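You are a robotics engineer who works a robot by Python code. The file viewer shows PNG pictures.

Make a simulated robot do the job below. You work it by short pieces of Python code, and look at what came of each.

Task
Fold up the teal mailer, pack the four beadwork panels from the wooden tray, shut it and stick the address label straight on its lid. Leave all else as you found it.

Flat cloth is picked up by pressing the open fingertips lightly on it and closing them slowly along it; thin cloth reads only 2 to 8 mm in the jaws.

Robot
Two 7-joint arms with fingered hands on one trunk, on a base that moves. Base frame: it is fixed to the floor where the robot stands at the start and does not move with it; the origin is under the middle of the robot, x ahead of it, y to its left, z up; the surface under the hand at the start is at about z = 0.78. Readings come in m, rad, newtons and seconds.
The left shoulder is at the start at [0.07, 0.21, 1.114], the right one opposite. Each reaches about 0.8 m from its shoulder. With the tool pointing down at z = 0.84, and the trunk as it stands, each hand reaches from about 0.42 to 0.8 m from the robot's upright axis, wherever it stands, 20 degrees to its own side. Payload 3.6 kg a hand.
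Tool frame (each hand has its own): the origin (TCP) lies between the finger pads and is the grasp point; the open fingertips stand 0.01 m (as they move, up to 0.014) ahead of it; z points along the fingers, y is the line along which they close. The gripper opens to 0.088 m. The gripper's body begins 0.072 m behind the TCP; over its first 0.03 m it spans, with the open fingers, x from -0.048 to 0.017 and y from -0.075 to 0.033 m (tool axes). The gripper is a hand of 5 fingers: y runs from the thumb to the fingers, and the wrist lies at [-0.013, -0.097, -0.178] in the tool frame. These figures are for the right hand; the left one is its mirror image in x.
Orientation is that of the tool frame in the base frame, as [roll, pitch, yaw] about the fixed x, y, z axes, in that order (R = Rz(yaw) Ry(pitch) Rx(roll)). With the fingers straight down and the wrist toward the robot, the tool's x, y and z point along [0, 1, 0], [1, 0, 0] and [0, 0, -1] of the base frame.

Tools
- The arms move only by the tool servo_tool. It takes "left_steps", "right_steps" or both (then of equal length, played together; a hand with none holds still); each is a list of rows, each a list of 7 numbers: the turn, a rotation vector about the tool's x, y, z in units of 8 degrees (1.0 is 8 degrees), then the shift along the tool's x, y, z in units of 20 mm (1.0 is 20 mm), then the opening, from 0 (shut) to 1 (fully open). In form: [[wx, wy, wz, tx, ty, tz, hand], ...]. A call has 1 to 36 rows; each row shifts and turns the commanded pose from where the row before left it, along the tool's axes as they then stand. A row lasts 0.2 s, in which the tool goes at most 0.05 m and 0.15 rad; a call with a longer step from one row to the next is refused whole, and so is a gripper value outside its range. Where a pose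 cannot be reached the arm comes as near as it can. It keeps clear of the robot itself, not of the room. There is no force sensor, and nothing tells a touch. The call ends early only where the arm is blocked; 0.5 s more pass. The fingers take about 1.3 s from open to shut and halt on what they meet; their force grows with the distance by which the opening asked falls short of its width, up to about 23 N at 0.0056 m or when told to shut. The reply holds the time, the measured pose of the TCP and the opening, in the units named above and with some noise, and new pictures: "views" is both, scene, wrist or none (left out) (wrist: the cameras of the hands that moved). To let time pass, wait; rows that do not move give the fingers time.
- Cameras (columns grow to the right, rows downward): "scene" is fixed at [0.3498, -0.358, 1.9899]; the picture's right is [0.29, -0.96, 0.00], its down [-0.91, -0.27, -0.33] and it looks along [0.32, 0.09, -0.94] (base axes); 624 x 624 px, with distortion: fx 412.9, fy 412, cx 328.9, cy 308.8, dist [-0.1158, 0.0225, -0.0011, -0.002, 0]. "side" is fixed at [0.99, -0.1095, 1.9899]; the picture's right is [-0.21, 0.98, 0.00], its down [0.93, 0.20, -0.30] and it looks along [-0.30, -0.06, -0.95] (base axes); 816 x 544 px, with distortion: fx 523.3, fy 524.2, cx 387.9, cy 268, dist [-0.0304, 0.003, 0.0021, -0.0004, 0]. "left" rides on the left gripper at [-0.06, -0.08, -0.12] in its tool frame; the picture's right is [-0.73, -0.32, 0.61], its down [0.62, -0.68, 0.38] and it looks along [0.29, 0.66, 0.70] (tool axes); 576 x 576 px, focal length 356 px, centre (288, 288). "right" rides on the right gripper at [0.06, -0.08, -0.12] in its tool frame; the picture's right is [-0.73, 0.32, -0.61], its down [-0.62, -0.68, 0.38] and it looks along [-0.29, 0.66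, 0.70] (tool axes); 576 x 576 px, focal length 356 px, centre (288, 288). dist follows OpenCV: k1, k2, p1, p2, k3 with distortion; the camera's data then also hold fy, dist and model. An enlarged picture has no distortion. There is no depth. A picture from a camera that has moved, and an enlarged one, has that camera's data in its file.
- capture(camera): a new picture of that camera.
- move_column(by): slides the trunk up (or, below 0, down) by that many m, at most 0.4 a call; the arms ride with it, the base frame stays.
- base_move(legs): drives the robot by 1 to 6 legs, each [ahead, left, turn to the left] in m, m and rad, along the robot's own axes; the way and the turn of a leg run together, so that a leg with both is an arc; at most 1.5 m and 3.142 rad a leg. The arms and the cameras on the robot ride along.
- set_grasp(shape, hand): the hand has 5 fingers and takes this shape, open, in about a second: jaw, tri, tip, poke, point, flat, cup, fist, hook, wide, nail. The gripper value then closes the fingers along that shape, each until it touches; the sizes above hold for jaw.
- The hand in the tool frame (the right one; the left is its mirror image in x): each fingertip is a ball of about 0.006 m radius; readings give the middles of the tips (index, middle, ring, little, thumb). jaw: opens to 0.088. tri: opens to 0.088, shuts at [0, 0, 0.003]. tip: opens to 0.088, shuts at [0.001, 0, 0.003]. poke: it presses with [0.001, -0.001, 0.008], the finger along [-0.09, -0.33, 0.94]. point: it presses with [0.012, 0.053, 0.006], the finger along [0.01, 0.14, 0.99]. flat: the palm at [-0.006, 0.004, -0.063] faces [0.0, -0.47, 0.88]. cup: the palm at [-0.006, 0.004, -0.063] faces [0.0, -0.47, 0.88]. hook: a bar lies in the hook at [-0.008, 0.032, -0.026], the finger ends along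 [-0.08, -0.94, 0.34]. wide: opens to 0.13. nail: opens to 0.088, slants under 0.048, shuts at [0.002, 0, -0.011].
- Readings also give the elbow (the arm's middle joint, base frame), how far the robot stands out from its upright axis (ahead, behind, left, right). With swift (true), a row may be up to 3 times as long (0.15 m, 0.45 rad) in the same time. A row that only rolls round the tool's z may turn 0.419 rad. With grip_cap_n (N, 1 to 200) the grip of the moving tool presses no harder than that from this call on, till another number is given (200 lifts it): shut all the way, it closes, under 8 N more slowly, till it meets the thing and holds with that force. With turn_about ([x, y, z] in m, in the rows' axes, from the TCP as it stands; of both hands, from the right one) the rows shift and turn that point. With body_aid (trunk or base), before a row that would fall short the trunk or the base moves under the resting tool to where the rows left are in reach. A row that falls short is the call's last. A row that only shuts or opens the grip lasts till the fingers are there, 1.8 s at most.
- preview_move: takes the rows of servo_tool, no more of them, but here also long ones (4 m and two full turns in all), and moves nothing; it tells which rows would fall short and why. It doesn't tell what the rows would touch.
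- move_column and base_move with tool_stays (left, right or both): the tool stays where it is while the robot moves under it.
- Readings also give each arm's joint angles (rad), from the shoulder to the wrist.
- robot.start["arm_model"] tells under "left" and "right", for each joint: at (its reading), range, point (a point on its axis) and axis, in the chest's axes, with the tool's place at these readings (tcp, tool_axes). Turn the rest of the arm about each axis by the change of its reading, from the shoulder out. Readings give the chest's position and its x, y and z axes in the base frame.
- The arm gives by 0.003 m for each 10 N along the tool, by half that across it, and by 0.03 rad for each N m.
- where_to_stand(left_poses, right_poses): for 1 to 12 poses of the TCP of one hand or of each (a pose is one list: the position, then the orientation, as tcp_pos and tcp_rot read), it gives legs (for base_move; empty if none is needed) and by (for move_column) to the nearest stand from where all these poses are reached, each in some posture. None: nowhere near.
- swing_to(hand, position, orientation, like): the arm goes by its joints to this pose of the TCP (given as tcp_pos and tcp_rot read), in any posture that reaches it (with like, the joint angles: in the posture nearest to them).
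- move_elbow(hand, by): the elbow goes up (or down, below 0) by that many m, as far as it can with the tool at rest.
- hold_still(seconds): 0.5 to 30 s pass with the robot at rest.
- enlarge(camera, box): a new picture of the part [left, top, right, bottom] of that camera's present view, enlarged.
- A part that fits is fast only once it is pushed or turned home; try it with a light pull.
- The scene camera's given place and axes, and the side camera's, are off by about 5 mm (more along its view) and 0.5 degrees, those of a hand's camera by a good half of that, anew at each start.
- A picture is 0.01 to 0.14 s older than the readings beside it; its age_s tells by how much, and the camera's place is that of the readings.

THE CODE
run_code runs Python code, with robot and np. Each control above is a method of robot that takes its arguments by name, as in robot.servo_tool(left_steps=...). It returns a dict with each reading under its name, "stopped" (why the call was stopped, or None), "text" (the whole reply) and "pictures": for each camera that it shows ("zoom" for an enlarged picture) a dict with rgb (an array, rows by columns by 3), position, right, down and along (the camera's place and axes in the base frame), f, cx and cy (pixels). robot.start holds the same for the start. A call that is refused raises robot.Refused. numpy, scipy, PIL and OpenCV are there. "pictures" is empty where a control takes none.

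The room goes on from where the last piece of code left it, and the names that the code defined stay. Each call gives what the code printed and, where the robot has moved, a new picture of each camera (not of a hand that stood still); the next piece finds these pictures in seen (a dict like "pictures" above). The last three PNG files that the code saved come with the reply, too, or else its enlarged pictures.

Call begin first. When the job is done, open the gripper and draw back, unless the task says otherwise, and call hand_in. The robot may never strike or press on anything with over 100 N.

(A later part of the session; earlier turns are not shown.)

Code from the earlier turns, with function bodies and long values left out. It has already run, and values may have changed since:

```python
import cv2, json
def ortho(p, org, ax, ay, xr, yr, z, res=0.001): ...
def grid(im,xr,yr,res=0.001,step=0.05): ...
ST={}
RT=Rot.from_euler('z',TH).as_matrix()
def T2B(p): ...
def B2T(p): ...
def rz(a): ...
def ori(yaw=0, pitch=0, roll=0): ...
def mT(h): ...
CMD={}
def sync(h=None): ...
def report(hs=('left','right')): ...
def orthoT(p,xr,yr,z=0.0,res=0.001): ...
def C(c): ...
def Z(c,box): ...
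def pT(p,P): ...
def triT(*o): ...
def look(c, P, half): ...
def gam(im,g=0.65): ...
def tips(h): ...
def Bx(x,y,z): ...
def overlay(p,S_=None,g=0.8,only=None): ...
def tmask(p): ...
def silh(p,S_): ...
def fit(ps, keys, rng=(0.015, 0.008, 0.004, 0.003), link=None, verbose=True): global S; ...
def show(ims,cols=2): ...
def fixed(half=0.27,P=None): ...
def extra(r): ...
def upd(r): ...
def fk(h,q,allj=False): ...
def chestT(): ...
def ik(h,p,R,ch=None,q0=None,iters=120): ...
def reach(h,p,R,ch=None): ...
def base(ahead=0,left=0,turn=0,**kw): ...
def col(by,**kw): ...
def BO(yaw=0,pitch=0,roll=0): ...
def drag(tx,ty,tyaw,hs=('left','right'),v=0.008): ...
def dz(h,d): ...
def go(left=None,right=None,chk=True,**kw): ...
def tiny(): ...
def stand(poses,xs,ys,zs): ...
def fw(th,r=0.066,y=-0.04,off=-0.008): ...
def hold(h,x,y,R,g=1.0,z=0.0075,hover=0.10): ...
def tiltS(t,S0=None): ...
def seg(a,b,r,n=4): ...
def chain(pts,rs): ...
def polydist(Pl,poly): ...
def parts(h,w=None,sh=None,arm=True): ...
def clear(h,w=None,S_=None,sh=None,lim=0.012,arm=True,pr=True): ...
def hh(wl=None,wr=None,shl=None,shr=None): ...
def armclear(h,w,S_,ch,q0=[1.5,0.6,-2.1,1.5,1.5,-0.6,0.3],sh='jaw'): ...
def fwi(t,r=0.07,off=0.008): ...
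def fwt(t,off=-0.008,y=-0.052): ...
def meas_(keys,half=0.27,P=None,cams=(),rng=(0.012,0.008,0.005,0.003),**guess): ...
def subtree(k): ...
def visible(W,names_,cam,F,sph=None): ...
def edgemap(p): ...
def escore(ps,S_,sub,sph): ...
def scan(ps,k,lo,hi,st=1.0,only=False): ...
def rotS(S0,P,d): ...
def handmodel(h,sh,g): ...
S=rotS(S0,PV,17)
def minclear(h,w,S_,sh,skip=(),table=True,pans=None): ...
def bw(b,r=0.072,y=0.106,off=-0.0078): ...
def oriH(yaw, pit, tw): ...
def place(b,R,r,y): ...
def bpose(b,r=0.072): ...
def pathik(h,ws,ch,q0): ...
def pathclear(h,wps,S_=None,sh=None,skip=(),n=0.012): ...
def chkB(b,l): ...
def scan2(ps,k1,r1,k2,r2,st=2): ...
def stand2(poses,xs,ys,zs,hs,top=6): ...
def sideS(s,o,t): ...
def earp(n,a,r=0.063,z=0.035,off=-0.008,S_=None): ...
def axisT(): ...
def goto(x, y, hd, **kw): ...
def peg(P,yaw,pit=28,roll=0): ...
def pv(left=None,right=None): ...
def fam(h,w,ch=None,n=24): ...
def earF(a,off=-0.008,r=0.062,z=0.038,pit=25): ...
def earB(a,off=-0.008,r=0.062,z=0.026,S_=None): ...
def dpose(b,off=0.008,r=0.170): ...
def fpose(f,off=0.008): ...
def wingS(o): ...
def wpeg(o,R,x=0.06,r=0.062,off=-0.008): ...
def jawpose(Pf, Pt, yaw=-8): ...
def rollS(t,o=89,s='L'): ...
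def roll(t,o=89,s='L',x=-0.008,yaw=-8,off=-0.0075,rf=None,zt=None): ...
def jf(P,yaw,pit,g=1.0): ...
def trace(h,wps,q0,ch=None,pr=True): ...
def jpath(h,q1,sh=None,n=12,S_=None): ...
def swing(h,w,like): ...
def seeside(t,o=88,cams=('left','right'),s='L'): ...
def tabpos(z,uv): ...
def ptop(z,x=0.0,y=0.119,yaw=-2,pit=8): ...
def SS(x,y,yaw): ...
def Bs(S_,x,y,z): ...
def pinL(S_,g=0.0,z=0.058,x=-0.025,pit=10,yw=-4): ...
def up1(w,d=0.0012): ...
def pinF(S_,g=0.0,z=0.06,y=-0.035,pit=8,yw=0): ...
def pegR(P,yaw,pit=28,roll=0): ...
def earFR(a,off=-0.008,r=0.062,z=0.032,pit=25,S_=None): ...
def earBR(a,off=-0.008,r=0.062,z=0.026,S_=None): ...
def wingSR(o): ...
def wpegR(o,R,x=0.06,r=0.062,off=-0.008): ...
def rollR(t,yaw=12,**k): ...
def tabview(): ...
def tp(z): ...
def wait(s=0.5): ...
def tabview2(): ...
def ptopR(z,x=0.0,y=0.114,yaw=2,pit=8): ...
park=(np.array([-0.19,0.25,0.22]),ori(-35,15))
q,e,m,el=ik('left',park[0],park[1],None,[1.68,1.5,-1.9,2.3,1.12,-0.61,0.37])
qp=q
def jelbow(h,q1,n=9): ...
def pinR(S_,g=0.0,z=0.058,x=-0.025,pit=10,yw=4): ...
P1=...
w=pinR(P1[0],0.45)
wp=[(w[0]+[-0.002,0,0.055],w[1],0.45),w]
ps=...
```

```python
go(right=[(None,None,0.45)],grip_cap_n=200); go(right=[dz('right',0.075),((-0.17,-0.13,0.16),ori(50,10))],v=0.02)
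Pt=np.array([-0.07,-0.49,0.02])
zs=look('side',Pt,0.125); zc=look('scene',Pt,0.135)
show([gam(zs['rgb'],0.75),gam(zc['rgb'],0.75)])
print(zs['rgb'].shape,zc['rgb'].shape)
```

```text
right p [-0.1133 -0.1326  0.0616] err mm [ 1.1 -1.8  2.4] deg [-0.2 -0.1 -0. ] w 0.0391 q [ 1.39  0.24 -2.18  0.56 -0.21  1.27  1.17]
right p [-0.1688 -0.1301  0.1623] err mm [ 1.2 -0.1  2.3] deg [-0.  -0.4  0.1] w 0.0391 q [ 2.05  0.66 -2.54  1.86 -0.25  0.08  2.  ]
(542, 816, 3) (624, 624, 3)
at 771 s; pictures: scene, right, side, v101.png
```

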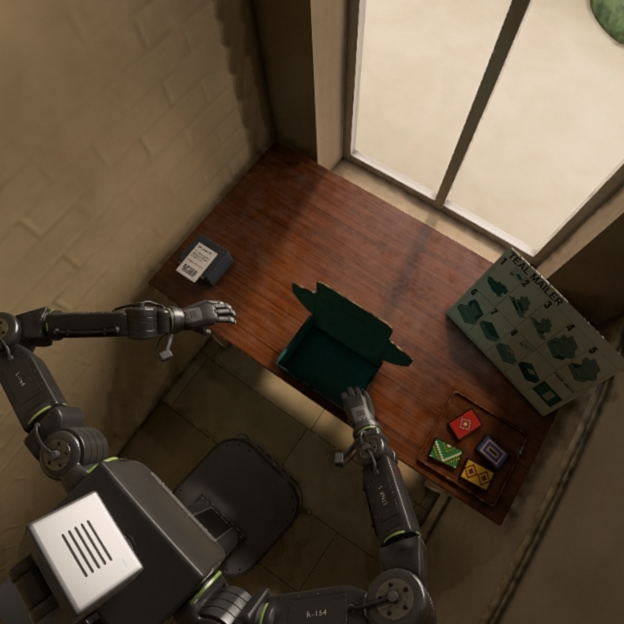

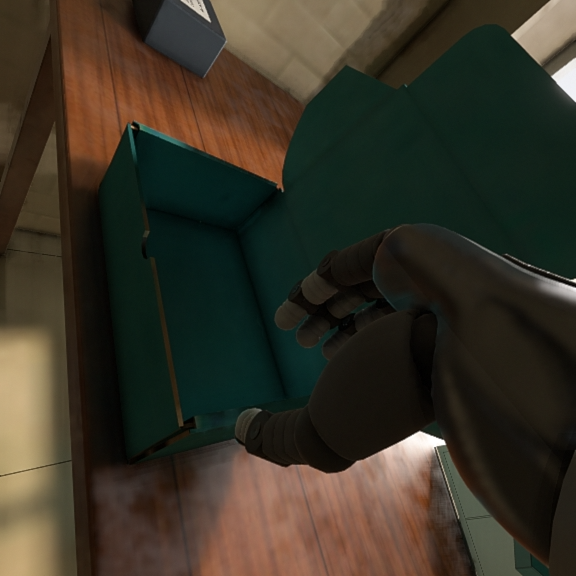

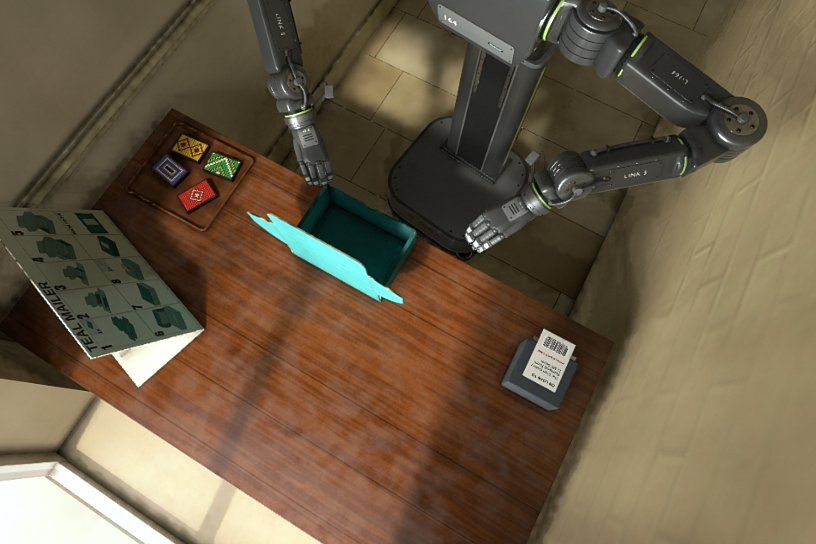

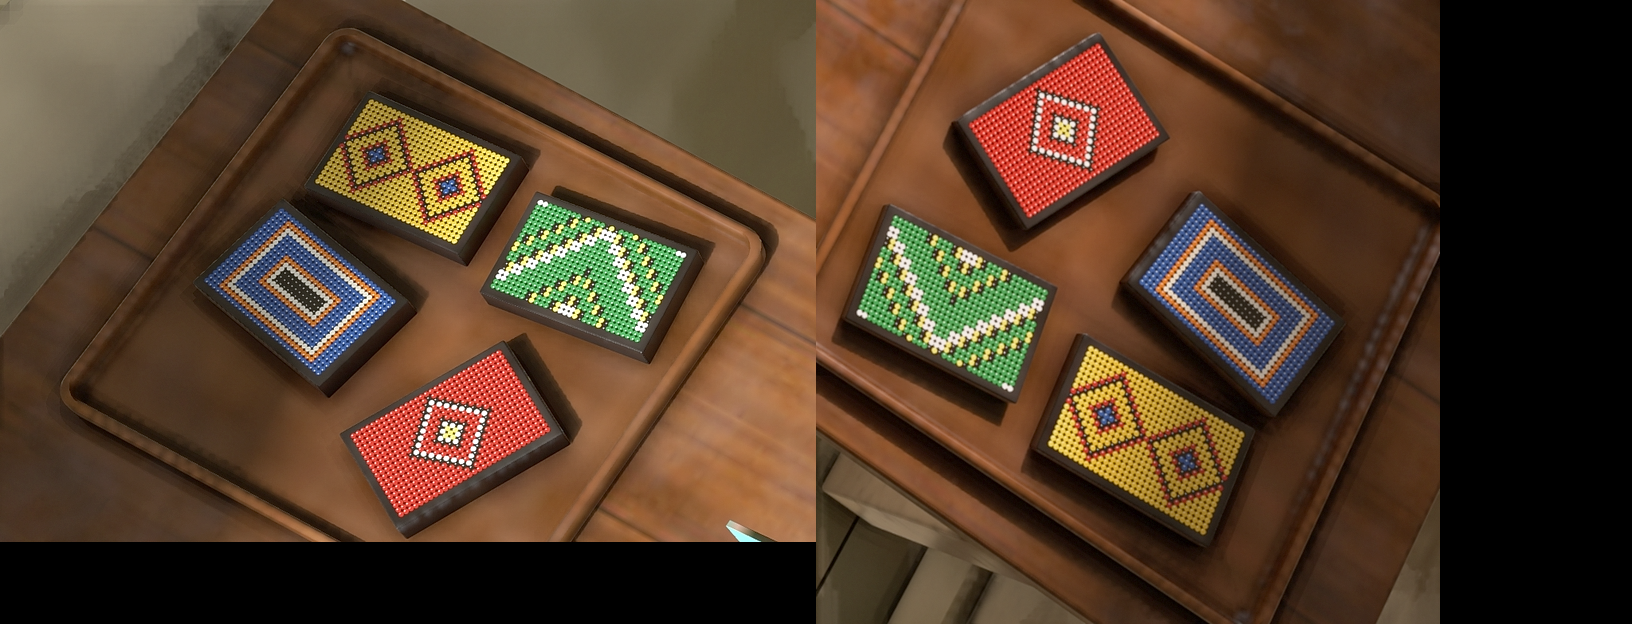

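```python
for a,b_ in (((450,433),(248,130)),((299,291),(421,304)),((376,155),(370,462)),((450,187),(288,416)),((542,203),(193,387)),((683,255),(46,314))):
    print(triT((zs,*a),(zc,*b_)))
xr=(-0.2,0.06); yr=(-0.65,-0.35)
hz=triT((zs,450,433),(zc,248,130))[0][2]
show([grid(gam(orthoT(p,xr,yr,hz,0.0004),0.7),xr,yr,0.0004,0.02) for p in (zs,zc)])
```

```text
(array([-0.0129, -0.4307,  0.0145]), array([0.0007, 0.0007]))
(array([-0.0381, -0.5364,  0.0136]), array([0.0007, 0.0007]))
(array([-0.1145, -0.547 ,  0.0151]), array([0.0007, 0.0007]))
(array([-0.118 , -0.5063,  0.0145]), array([0.0006, 0.0006]))
(array([-0.1319, -0.4628,  0.0155]), array([0.0009, 0.0009]))
(array([-0.1422, -0.3897,  0.0141]), array([0.0012, 0.0012]))
at 771 s; pictures: v102.png
```

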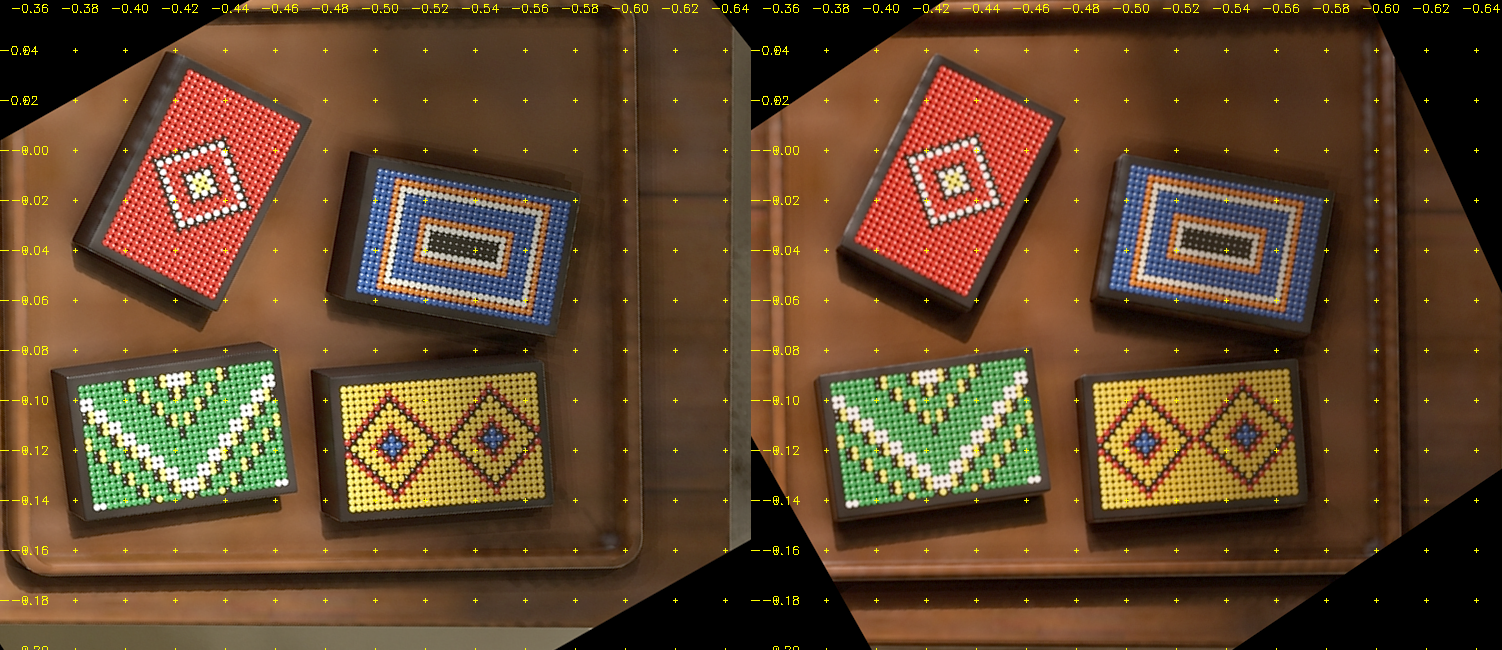

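```python
PN={'red':(-0.0129,-0.4307,64),'green':(-0.1136,-0.4236,7.2),'blue':(-0.0381,-0.5364,-8.8),'yellow':(-0.1163,-0.5267,4.9)}
def grasp(n,z=0.015,g=0.78): x,y,a=PN[n]; R=ori(a,0); return (np.array([x,y,z])+R@[0.004,0,0],R,g)
def placep(x,y,z=0.015,g=0.66): R=BO(0,0); return (Bx(x,y,z)+R@[0.004,0,0],R,g)
for x in (0.025,0.02,-0.028,-0.034):
    for y in (0.046,-0.046): print(x,y,[c for c in clear('right',placep(x,y,g=0.74),lim=0.014,arm=False,pr=False) if c[2] not in('base','table')][:4])
def stand3(poses,xs,ys,zs,hs,top=6,ylim=0.57):
    res=[]
    for x in xs:
      for y in ys:
        for z in zs:
          for hd in hs:
            ch=(np.array([x,y,z]),rz(hd)); ms=[]; ey=0
            for h,w in poses:
                best=-9; be=0
                for q0 in ([1.4,0.6,-1.9,1.5,1.2,-0.7,0.5],[0.8,0.3,-1.2,1.5,0.5,-0.9,0.5]):
                    q,e,m,el=ik(h,w[0],w[1],ch,q0,iters=40); sc=-e*10 if e>0.002 else min(m,(ylim+0.03-abs(el[1]))*5)
                    if sc>best: best,be=sc,el[1]
                    if best>0.3: break
                ms.append(best); ey=max(ey,abs(be))
                if best<-0.02: break
            res.append((min(ms),x,y,z,hd,np.round(ms,2),round(ey,2)))
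    res.sort(key=lambda r:-r[0])
    for r in res[:top]: print(np.round(r[:5],2),r[5],r[6])
poses=[('right',placep(-0.028,0.046)),('right',grasp('blue')),('right',grasp('red')),('right',placep(0.03,0.046)),('right',grasp('green')),('right',placep(-0.028,0.046,0.13))]
stand3(poses,[-0.64,-0.58,-0.52],[-0.15,-0.08,-0.01,0.06],[0.36,0.44],[-35,-20,-5])
```

```text
0.025 0.046 [(7, 'f0', 'B'), (7, 'f1', 'B'), (7, 'f2', 'B'), (7, 'f3', 'B')]
0.025 -0.046 [(7, 'f0', 'B'), (7, 'f1', 'B'), (7, 'f2', 'B'), (7, 'f3', 'B')]
0.02 0.046 [(12, 'f0', 'B'), (12, 'f1', 'B'), (12, 'f2', 'B'), (12, 'f3', 'B')]
0.02 -0.046 [(12, 'f0', 'B'), (12, 'f1', 'B'), (12, 'f2', 'B'), (12, 'f3', 'B')]
-0.028 0.046 [(4, 'th', 'F'), (8, 'palm', 'F')]
-0.028 -0.046 [(4, 'th', 'F'), (8, 'palm', 'F')]
-0.034 0.046 [(-2, 'th', 'F'), (4, 'palm', 'F')]
-0.034 -0.046 [(-2, 'th', 'F'), (4, 'palm', 'F')]
[ 0.14 -0.58 -0.08  0.44 -5.  ] [0.14 0.31 0.36 0.19 0.2  0.14] 0.56
[ 0.14 -0.58 -0.01  0.36 -5.  ] [0.14 0.5  0.18 0.2  0.39 0.21] 0.52
[ 0.12 -0.58 -0.08  0.36 -5.  ] [0.12 0.2  0.37 0.19 0.12 0.19] 0.58
[  0.1   -0.52  -0.01   0.36 -20.  ] [0.1  0.47 0.19 0.16 0.36 0.17] 0.53
[ 0.09 -0.52 -0.01  0.36 -5.  ] [0.09 0.39 0.35 0.13 0.34 0.2 ] 0.53
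[ 0.07 -0.52  0.06  0.36 -5.  ] [0.07 0.76 0.14 0.13 0.69 0.18] 0.46
at 771 s; pictures: none, as the robot has not moved
```

```python
goto(-0.595,-0.035,-5,tool_stays='both'); sync(); report(); print(B2T(ST['right_elbow']),B2T(ST['left_elbow']))
def hov(w,z,g=None): return (np.array([w[0][0],w[0][1],z]),w[1],w[2] if g is None else g)
for n in PN:
    w=grasp(n)
    for q0 in ([1.4,0.6,-1.9,1.5,1.2,-0.7,0.5],):
        q,e,m,el=ik('right',w[0],w[1],None,q0); print(n,np.round(q,2),round(e,3),round(m,2),np.round(el,2))
w=placep(0.025,0.046); q,e,m,el=ik('right',w[0],w[1],None,[1.4,0.2,-1.9,1.5,0.6,-1.1,1.5]); print(np.round(q,2),round(e,3),round(m,2),np.round(el,2))
pv(right=[((-0.14,-0.28,0.17),ori(58,0),0.78),hov(grasp('red'),0.12),grasp('red')])
tiny()
```

```text
['cut short: leg 1'] None chest [-0.6609  0.0401  0.4106]
axis (array([-0.6655,  0.0357]), np.float64(-7.448451336700702))
left p [-0.1908  0.2507  0.2208] err mm [0. 0. 0.] deg [0. 0. 0.] w 0.0631 q [ 1.68  1.62 -1.83  2.34  1.09 -0.6   0.46]
right p [-0.1714 -0.1287  0.1623] err mm [0. 0. 0.] deg [0. 0. 0.] w 0.0391 q [ 2.08  0.65 -2.57  1.92 -0.24  0.01  2.01]
[-0.4111 -0.3819  0.5123] [-0.5086  0.5406  0.4036]
red [ 1.2   0.39 -1.26  0.03  2.08 -1.28 -1.84] 0.108 0.0 [-0.36 -0.3   0.31]
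green [ 1.04  0.94 -1.43  1.11  1.51 -0.53 -0.14] 0.0 0.89 [-0.48 -0.43  0.31]
blue [ 1.07  0.6  -1.25  0.33  1.73 -0.6  -0.49] 0.06 0.3 [-0.4  -0.36  0.29]
yellow [ 0.97  0.78 -1.05  0.54  1.76 -0.74 -0.79] 0.0 0.51 [-0.45 -0.4   0.29]
[ 1.15 -0.   -1.66  1.02  0.61 -0.98  1.24] 0.0 0.4 [-0.34 -0.18  0.28]
12 rows: right hand would fall short: row 8, 9, 10, 11, 12 (row 8: joint 6 at its end (1 is at the shoulder); short by 0.04 m and 0.017 rad; no clear posture reaches the last pose from here; it does with the base 0.2 m ahead and 0.0 to the
at 772 s; pictures: scene, side, t103.png
```

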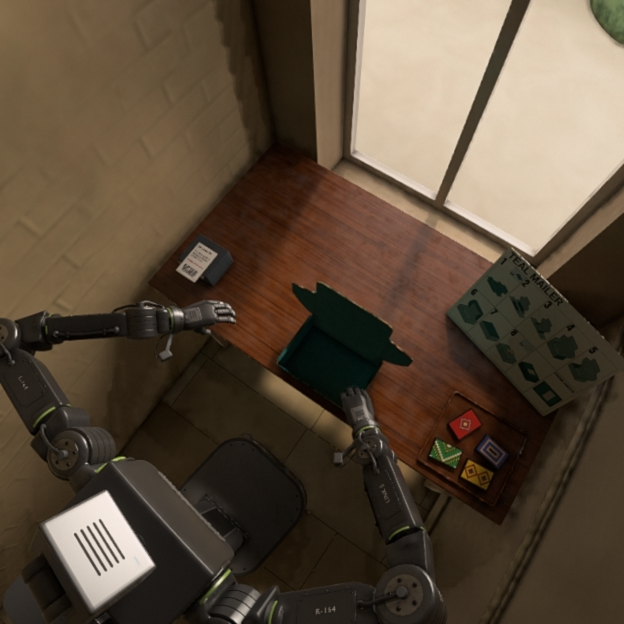

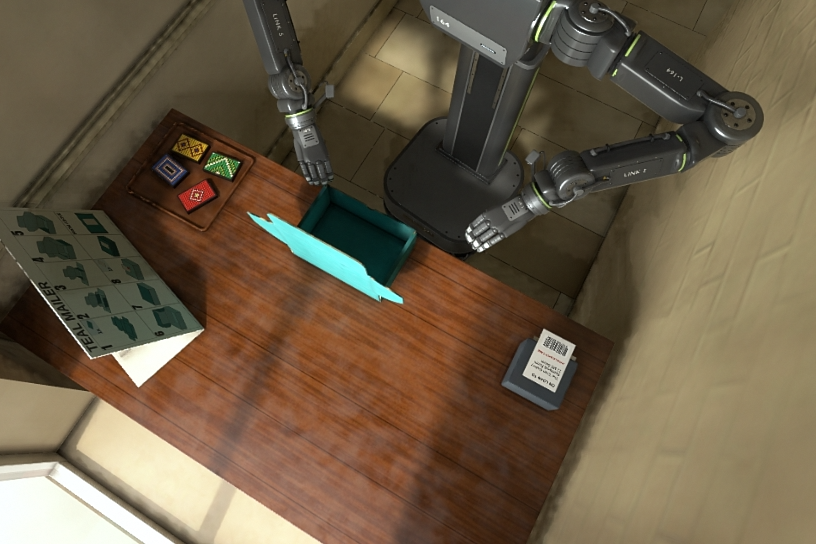

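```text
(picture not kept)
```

```python
w=(np.array([-0.14,-0.27,0.19]),ori(30,5))
go(right=[((-0.19,-0.2,0.2),ori(50,10))],v=0.02)
q,e,m,el=ik('right',w[0],w[1],None,[1.3,0.9,-1.5,1.6,1.1,-0.6,0.3]); print(np.round(q,2),round(e,3),round(m,2),el); jpath('right',q); jelbow('right',q)
swing('right',w,q)
goto(-0.595,-0.035,-5,tool_stays='both'); sync(); report(); print(B2T(ST['right_elbow']),B2T(ST['left_elbow']))
pv(right=[hov(grasp('red'),0.14),grasp('red')])
tiny()
```

```text
right p [-0.1885 -0.2013  0.201 ] err mm [ 1.5 -1.3  1. ] deg [0.1 0.1 0.1] w 0.0391 q [ 2.21  0.91 -2.58  1.95 -0.64  0.26  2.29]
[ 1.37  1.1  -1.47  1.77  1.46 -0.77  0.01] 0.0 0.64 [-0.4959 -0.4588  0.3799]
[-0.19  -0.202  0.202] [-0.085 -0.204  0.256] [-0.078 -0.223  0.25 ] [-0.14 -0.27  0.19] (np.float64(0.07107700967787468), np.str_('f0'), 'dR')
elbow y range [-0.46 -0.43]
[] None
right p [-0.1406 -0.2705  0.1897] err mm [0. 0. 0.] deg [0. 0. 0.] w 0.0391 q [ 1.32  1.1  -1.41  1.78  1.44 -0.8   0.02]
[] None chest [-0.592  -0.0329  0.4083]
axis (array([-0.5956, -0.0344]), np.float64(-5.271211715203576))
left p [-0.1909  0.2485  0.2206] err mm [0. 0. 0.] deg [0. 0. 0.] w 0.0631 q [ 1.61  1.93 -1.77  2.42  1.48 -0.56 -0.04]
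right p [-0.1406 -0.27    0.1912] err mm [0. 0. 0.] deg [0. 0. 0.] w 0.0391 q [ 1.27  1.23 -1.4   2.19  1.13 -0.85  0.45]
[-0.4462 -0.538   0.3751] [-0.5605  0.4744  0.3978]
8 rows: right hand would fall short: row 8 (row 8: the arm is stretched; short by 0.006 m and 0.0 rad; the last pose is in reach with the trunk moved by -0.05 m; with body_aid the robot looks for a place from which the rows are in reach)
at 780 s; pictures: scene, right, side, t104.png
```

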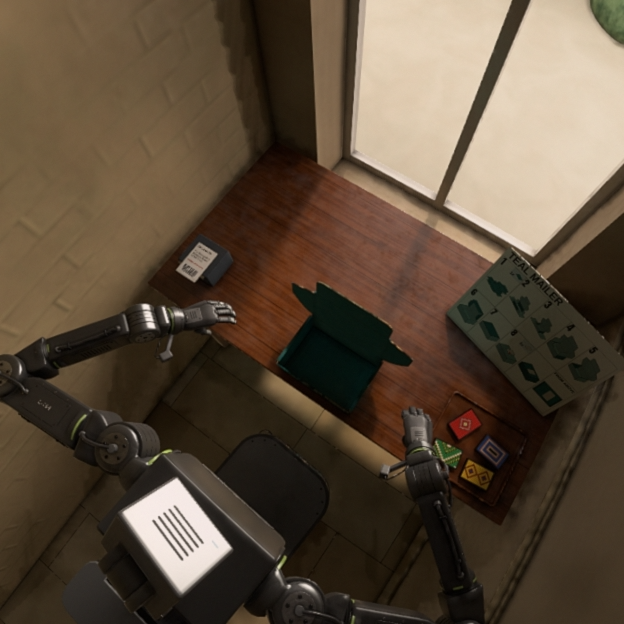

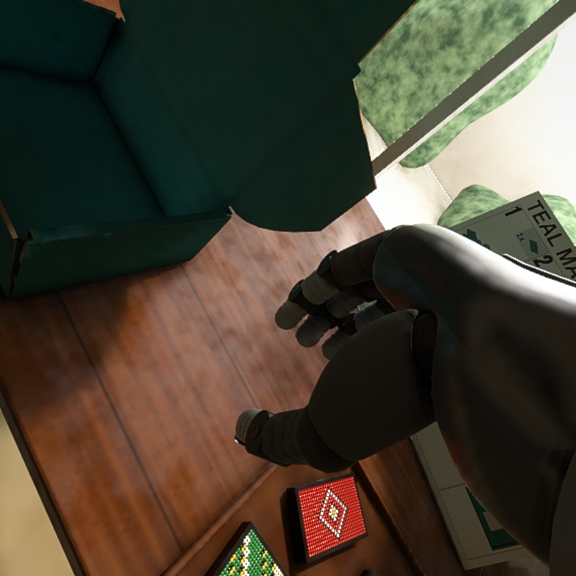

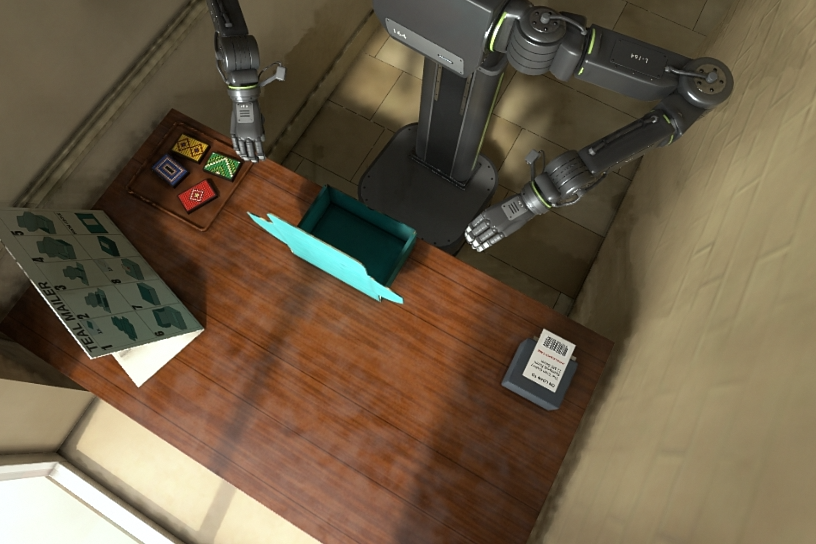

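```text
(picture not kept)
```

```python
col(-0.04,tool_stays='both'); sync()
w=grasp('red'); go(right=[hov(w,0.13),hov(w,0.06)],v=0.025); wait(0.8)
for g in (0.66,0.78):
    go(right=[(None,None,g)],quiet=True); wait(1.0); print(g,ST['right_gripper_width'],ST['right_fingertips'])
pr_=C('right'); uv=pT(pr_,np.array([PN['red'][0],PN['red'][1],0.014])); print(uv)
zr=Z('right',[max(uv[0]-130,0),max(uv[1]-130,0),min(uv[0]+130,576),min(uv[1]+130,576)])
def drawpanel(p,c,a,h=0.0145,h0=0.004,im=None,col_=(0,255,255)):
    im=gam(p['rgb'],0.7).copy() if im is None else im
    for hz in (h,h0):
        W=np.array([np.array([c[0],c[1],hz])+rz(a)@[sx*0.029,sy*0.0425,0] for sx,sy in((1,1),(1,-1),(-1,-1),(-1,1))])
        cv2.polylines(im,[np.round(pT(p,W)*16).astype(np.int32)],True,col_ if hz==h else (255,0,255),1,cv2.LINE_AA,4)
    return im
show([drawpanel(zr,PN['red'][:2],PN['red'][2])])
```

```text
[] None chest [-0.591  -0.0322  0.3686]
right p [-0.0168 -0.4293  0.0592] err mm [-0.3 -0.4 -0.8] deg [ 0.1 -0.2 -0.1] w 0.0677 q [ 1.2   0.74 -1.25  0.73  1.99 -1.24 -1.41]
0.66 0.0575 [[0.0049, 0.0348, 0.0024], [-0.0087, 0.0354, 0.0026], [-0.0233, 0.0362, -0.0005], [-0.0364, 0.037, -0.0107], [-0.0003, -0.0351, 0.0023]]
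0.78 0.0692 [[0.0053, 0.0404, 0.0029], [-0.0088, 0.0394, 0.0029], [-0.0227, 0.0401, 0.0003], [-0.0351, 0.0384, -0.0106], [-0.0002, -0.0412, 0.0033]]
[231.6042 390.1135]
at 789 s; pictures: scene, right, side, v105.png
```

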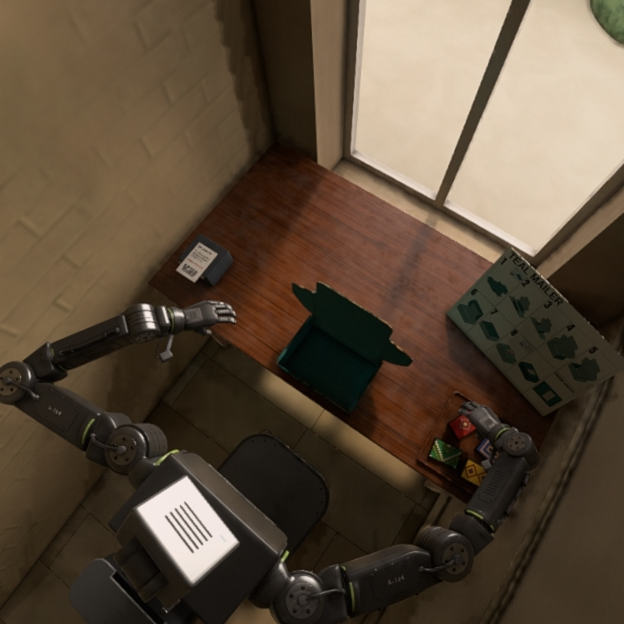

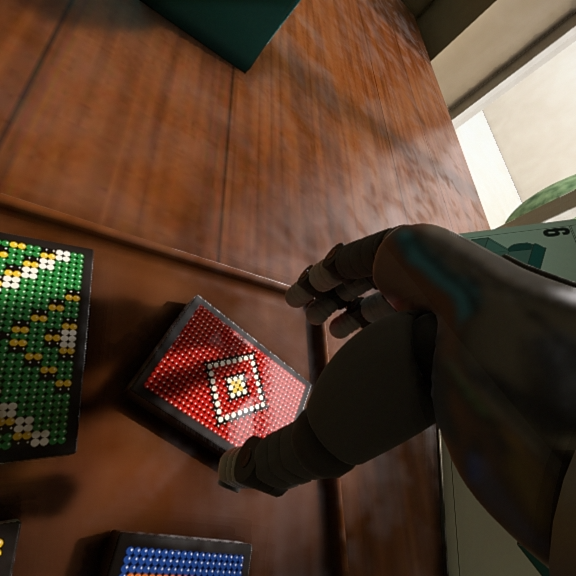

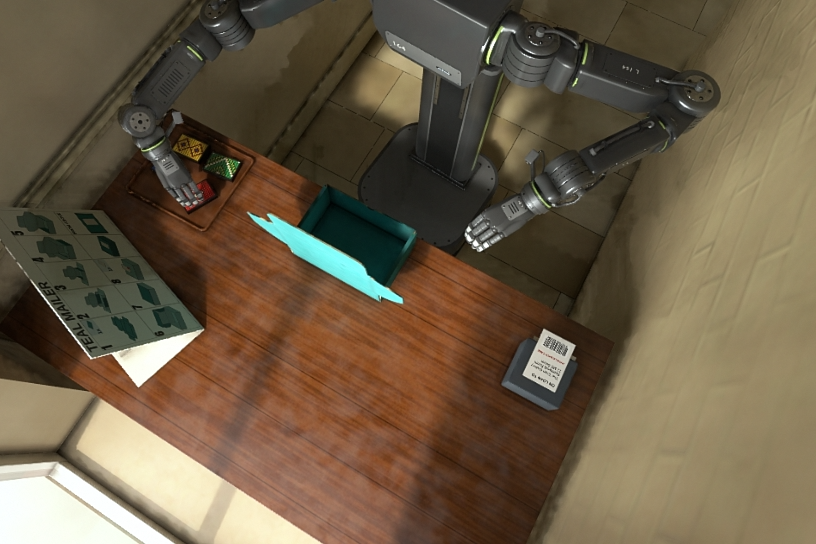

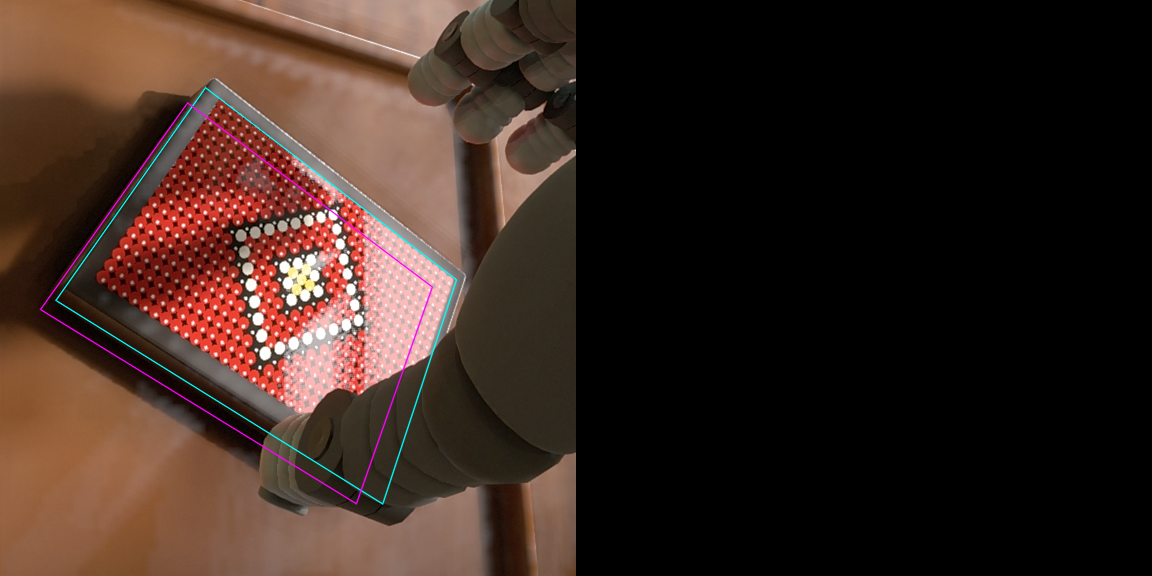

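```python
print(triT((zs,450,433),(zc,248,130),(zr,302,278)))
X=triT((zs,450,433),(zc,248,130),(zr,302,278))[0]; PN['red']=(X[0],X[1],64)
w=grasp('red'); sync('right')
go(right=[hov(w,0.035)],v=0.012)
for z_ in (0.022,0.018,0.016,0.014,0.012):
    go(right=[hov(w,z_)],v=0.004)
    if mT('right')[0][2]-z_>0.002: break
print(tips('right')); tiny()
```

```text
(array([-0.0127, -0.4293,  0.0178]), array([0.001 , 0.0013, 0.0008]))
right p [-0.0159 -0.4295  0.0351] err mm [ 0.4 -1.9  0.1] deg [-0.2  0.3 -0. ] w 0.0692 q [ 1.17  0.7  -1.24  0.65  1.98 -1.24 -1.46]
right p [-0.0162 -0.4293  0.0208] err mm [ 0.1 -1.8 -1.2] deg [-0.2  0.3 -0. ] w 0.0692 q [ 1.15  0.66 -1.23  0.58  1.98 -1.23 -1.51]
right p [-0.0155 -0.4273  0.0182] err mm [0.7 0.3 0.2] deg [-0.2  0.3 -0. ] w 0.0692 q [ 1.15  0.65 -1.22  0.56  1.98 -1.23 -1.52]
right p [-0.0154 -0.4272  0.016 ] err mm [0.9 0.4 0. ] deg [-0.2  0.3 -0. ] w 0.0692 q [ 1.14  0.64 -1.22  0.55  1.98 -1.23 -1.53]
right p [-0.0154 -0.4283  0.0129] err mm [ 0.8 -0.7 -1.1] deg [-0.1  0.1 -0. ] w 0.0692 q [ 1.14  0.64 -1.22  0.53  1.99 -1.24 -1.54]
right p [-0.0155 -0.4283  0.014 ] err mm [ 0.7 -0.7  2. ] deg [-0.  -0.1 -0.2] w 0.0691 q [ 1.14  0.63 -1.22  0.53  1.99 -1.24 -1.54]
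[[-0.0025 -0.3897  0.0111]
 [ 0.0097 -0.3968  0.0111]
 [ 0.0225 -0.4023  0.0138]
 [ 0.0329 -0.4093  0.0247]
 [-0.0335 -0.4654  0.0107]]
at 793 s; pictures: scene, right, side, t106.png
```

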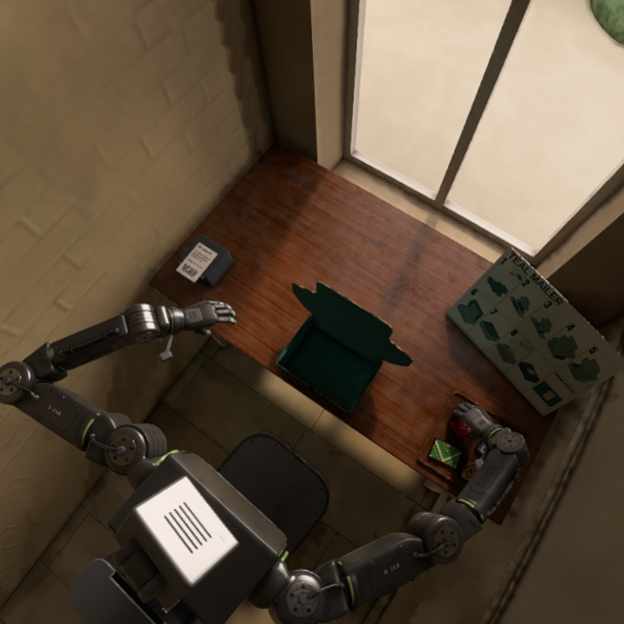

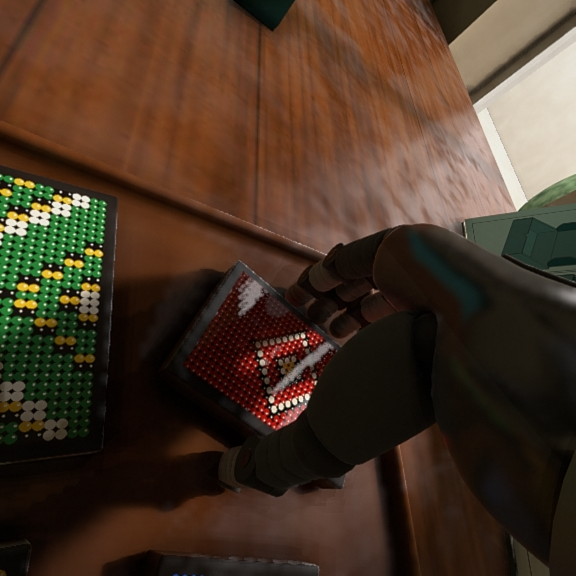

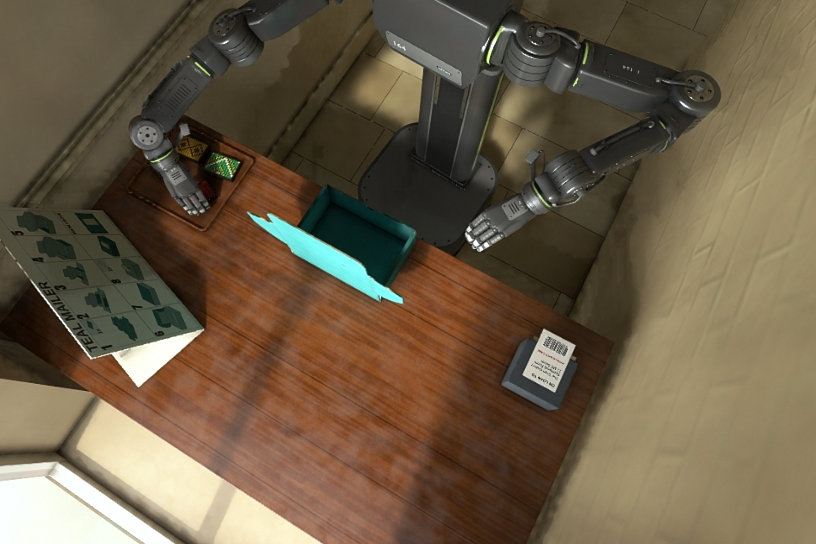

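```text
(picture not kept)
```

```python
go(right=[hov(w,0.0146)],v=0.004)
go(right=[(None,None,0.0)],grip_cap_n=10); wait(0.8); print(ST['right_gripper_width'],ST['right_fingertips'])
go(right=[dz('right',0.02)],v=0.005); go(right=[dz('right',0.09)],v=0.015); print(ST['right_gripper_width'],ST['right_fingertips'])
wpl=placep(0.022,0.046)
path=[((-0.11,-0.28,0.135),ori(30,0)),hov(placep(-0.01,-0.10),0.13)[:2],hov(wpl,0.125)[:2]]
pathclear('right',[(p,R,0.66) for p,R in path]); pv(right=path+[wpl[:2]])
tiny()
```

```text
right p [-0.0154 -0.4285  0.0143] err mm [ 0.9 -0.9 -0.3] deg [-0.1  0.  -0. ] w 0.0692 q [ 1.14  0.63 -1.22  0.53  1.99 -1.24 -1.54]
right p [-0.0154 -0.4281  0.0143] err mm [ 0.9 -0.6 -0.3] deg [-0.1  0.  -0. ] w 0.0555 q [ 1.14  0.64 -1.22  0.54  1.99 -1.24 -1.54]
0.0532 [[0.0046, 0.0289, 0.0034], [-0.0103, 0.0305, 0.0029], [-0.0225, 0.0305, 0.0007], [-0.0348, 0.0327, -0.0099], [0.0004, -0.0365, 0.0028]]
right p [-0.0157 -0.4272  0.0342] err mm [ 0.6  0.4 -0.4] deg [-0.   0.1 -0.1] w 0.0527 q [ 1.16  0.69 -1.21  0.63  1.97 -1.24 -1.47]
right p [-0.0157 -0.4278  0.1246] err mm [ 0.6 -0.3 -0. ] deg [-0.   0.1 -0.1] w 0.0526 q [ 1.31  0.81 -1.27  0.86  1.98 -1.32 -1.28]
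0.0526 [[0.0046, 0.0289, 0.0034], [-0.0103, 0.0305, 0.0029], [-0.0225, 0.0305, 0.0007], [-0.0357, 0.0337, -0.0098], [-0.0003, -0.0359, 0.002]]
right min clear 18.2 mm f0 lid at 43 / 43
16 rows: every row is in reach
at 799 s; pictures: scene, right, side, t107.png
```

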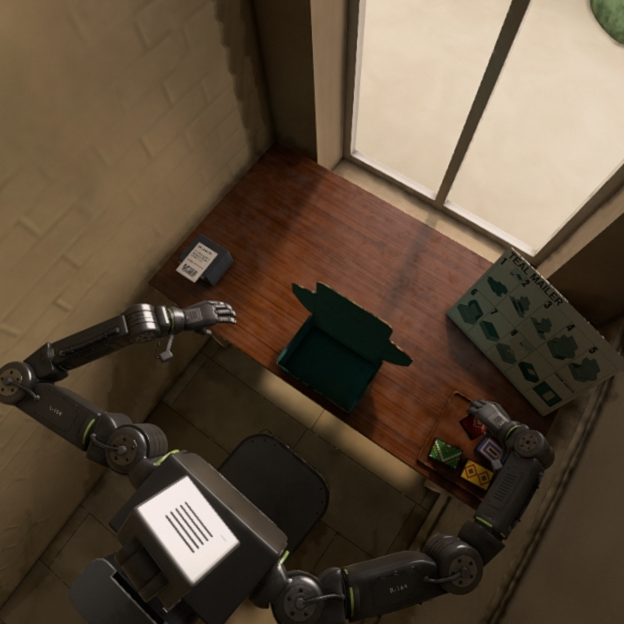

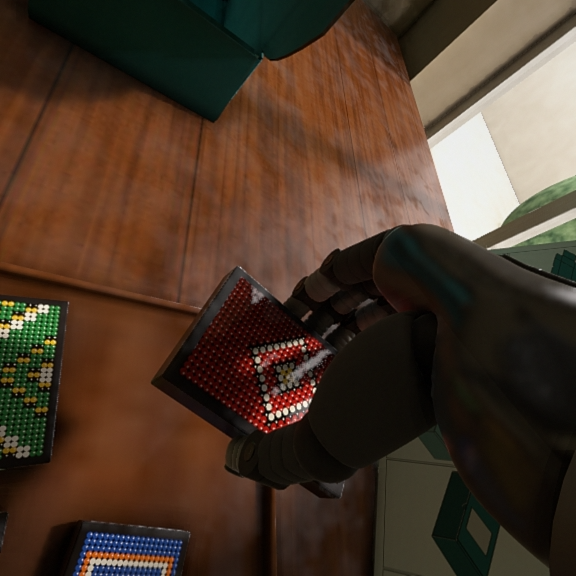

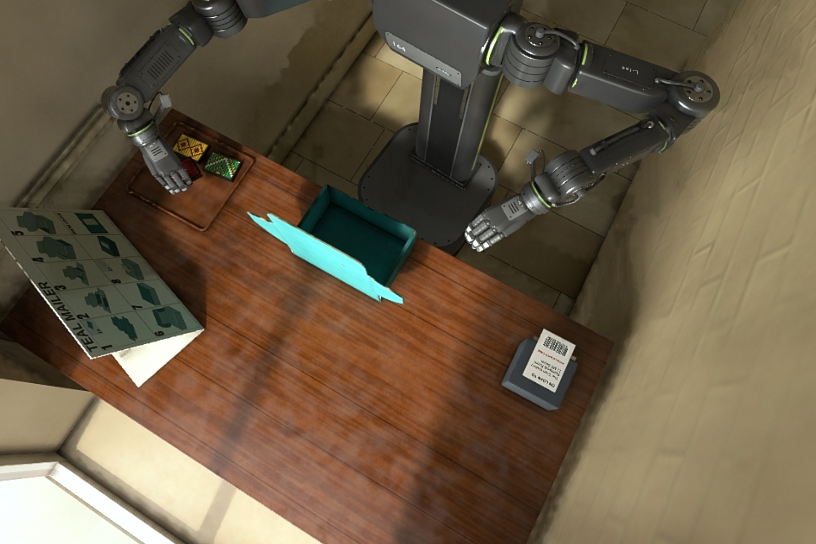

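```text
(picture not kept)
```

```python
wpl=placep(0.028,0.046)
path=[((-0.11,-0.28,0.135),ori(30,0)),hov(placep(-0.01,-0.10),0.13)[:2],hov(placep(0.015,0.046),0.125)[:2]]
go(right=path,v=0.025,w=0.08); print(B2T(ST['right_elbow']),ST['right_gripper_width']); sync('right')
go(right=[hov(placep(0.02,0.046),0.07)[:2],hov(wpl,0.03)[:2]],v=0.015); go(right=[hov(wpl,0.017)[:2]],v=0.005)
zb=look('scene',Bx(0,0,0.02),0.14); show([gam(zb['rgb'],0.5),gam(C('right')['rgb'],0.55)])
```

```text
right p [-0.0724  0.036   0.1248] err mm [-1.  -0.5 -0.2] deg [0.2 0.4 0.4] w 0.0535 q [ 1.66  0.01 -1.86  1.57  1.   -1.26  1.64]
[-0.2353 -0.2493  0.3819] 0.0535
right p [-0.0561  0.0354  0.0308] err mm [ 2.3 -1.   0.8] deg [ 0.   0.  -0.1] w 0.0548 q [ 1.4  -0.02 -1.87  1.38  0.76 -1.2   1.61]
right p [-0.0564  0.0356  0.0172] err mm [ 2.  -0.8  0.2] deg [ 0.1 -0.1 -0.1] w 0.0553 q [ 1.33 -0.02 -1.82  1.36  0.7  -1.21  1.58]
at 807 s; pictures: scene, right, side, v108.png
```

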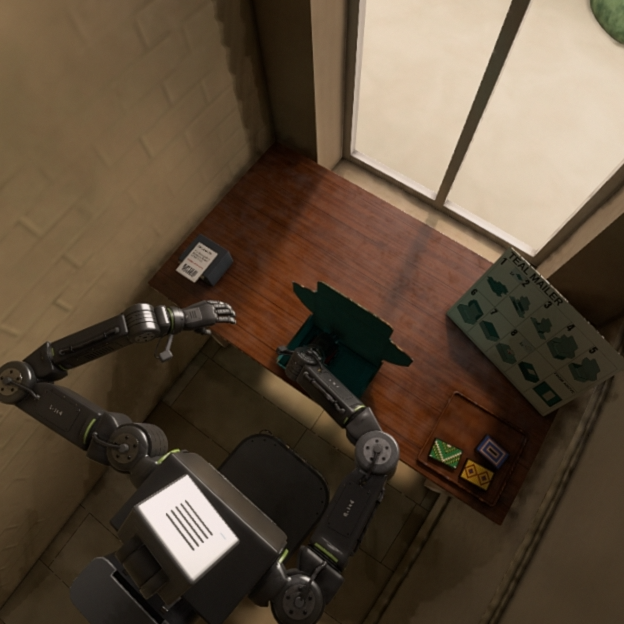

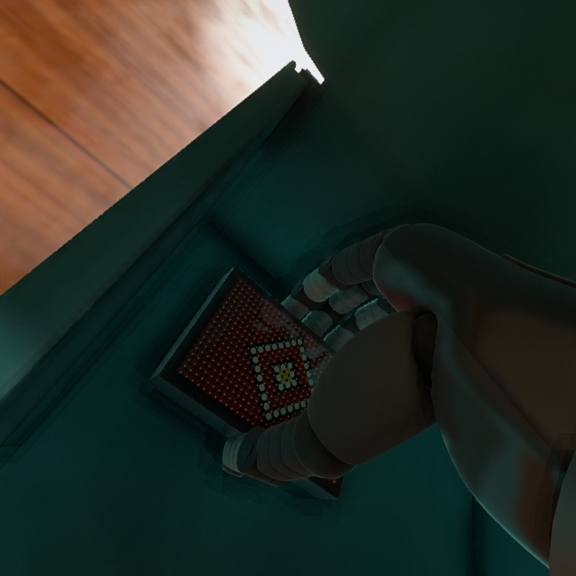

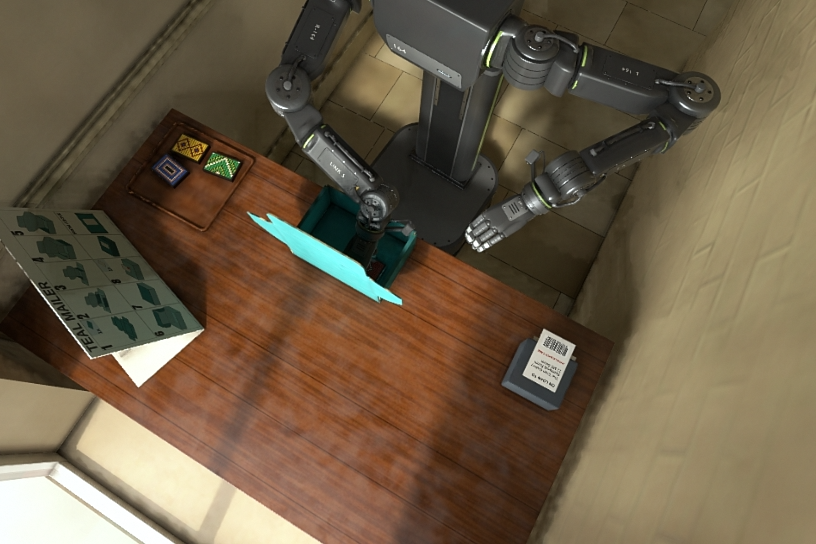

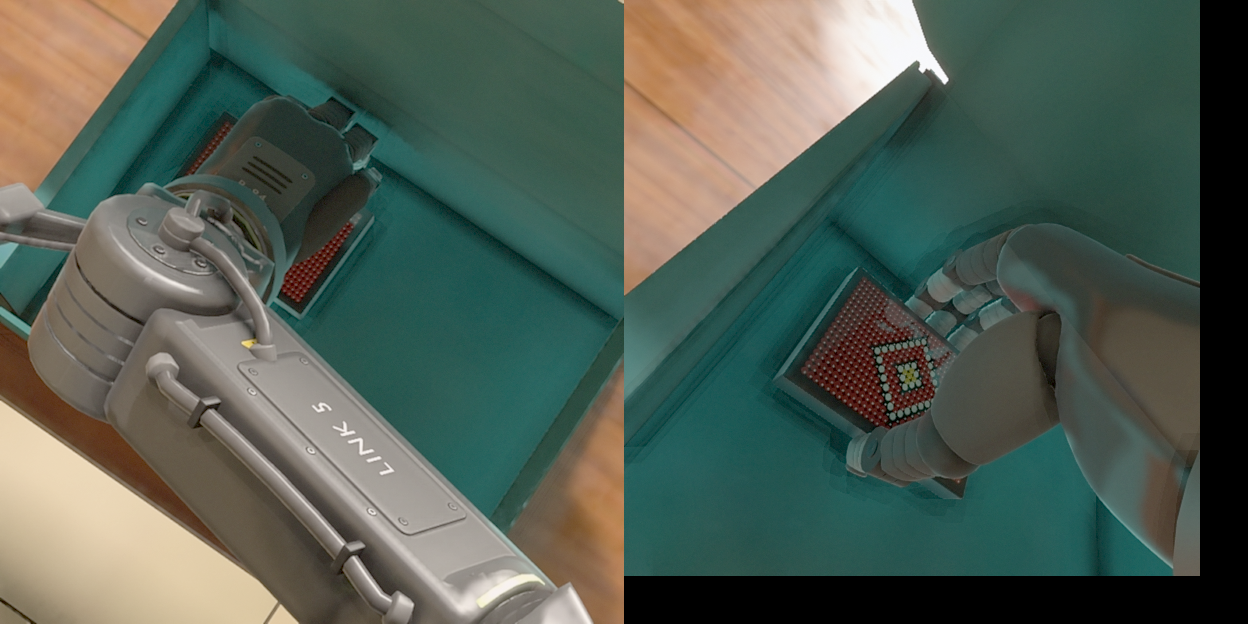

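```python
wpl=placep(0.021,0.046)
go(right=[hov(wpl,0.017)[:2],hov(wpl,0.0125)[:2]],v=0.003)
go(right=[(None,None,0.72)]); wait(0.5); go(right=[(CMD['right'][0]+[-0.002,0,0.02],)],v=0.006); go(right=[hov(placep(0.0,0.04),0.07)[:2],hov(placep(-0.02,-0.08),0.14)[:2]],v=0.02)
ps=meas_(['x','y','yaw'],0.25,Bx(0.0,0,0.08),rng=(0.008,0.005,0.003))
def boxortho(p=None,h=0.015,res=0.0005,g=0.5):
    p=p or look('scene',Bx(0,0,0.02),0.16)
    xr=(-0.1,0.1); yr=(-0.14,0.14); Rb=RT@rz(S['yaw']); o=T2B(Bx(0,0,0))
    im=ortho(p,o[:2],Rb[:2,0],Rb[:2,1],xr,yr,o[2]+h,res); return grid(gam(im,g),xr,yr,res,0.02)
show([overlay(p) for p in ps]+[boxortho()])
```

```text
right p [-0.0637  0.036   0.0127] err mm [ 1.7 -0.4  0.2] deg [ 0.1  0.  -0.1] w 0.0544 q [ 1.32 -0.01 -1.83  1.38  0.68 -1.22  1.6 ]
right p [-0.0638  0.036   0.0124] err mm [ 1.6 -0.5 -0.1] deg [-0.  -0.1 -0.1] w 0.0608 q [ 1.32 -0.01 -1.83  1.38  0.68 -1.22  1.6 ]
right p [-0.0647  0.0362  0.0333] err mm [ 2.7 -0.2  0.8] deg [ 0.1  0.  -0.1] w 0.0642 q [ 1.35 -0.   -1.8   1.43  0.7  -1.26  1.59]
right p [-0.1058 -0.0884  0.1412] err mm [1.7 0.8 1.2] deg [ 0.2 -0.2 -0.1] w 0.0643 q [ 1.81  0.4  -1.97  2.    0.96 -1.22  1.72]
{'x': -0.0854, 'y': -0.0136, 'yaw': -0.8} n 668 med mm 1.21
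at 814 s; pictures: scene, right, side, v109.png
```

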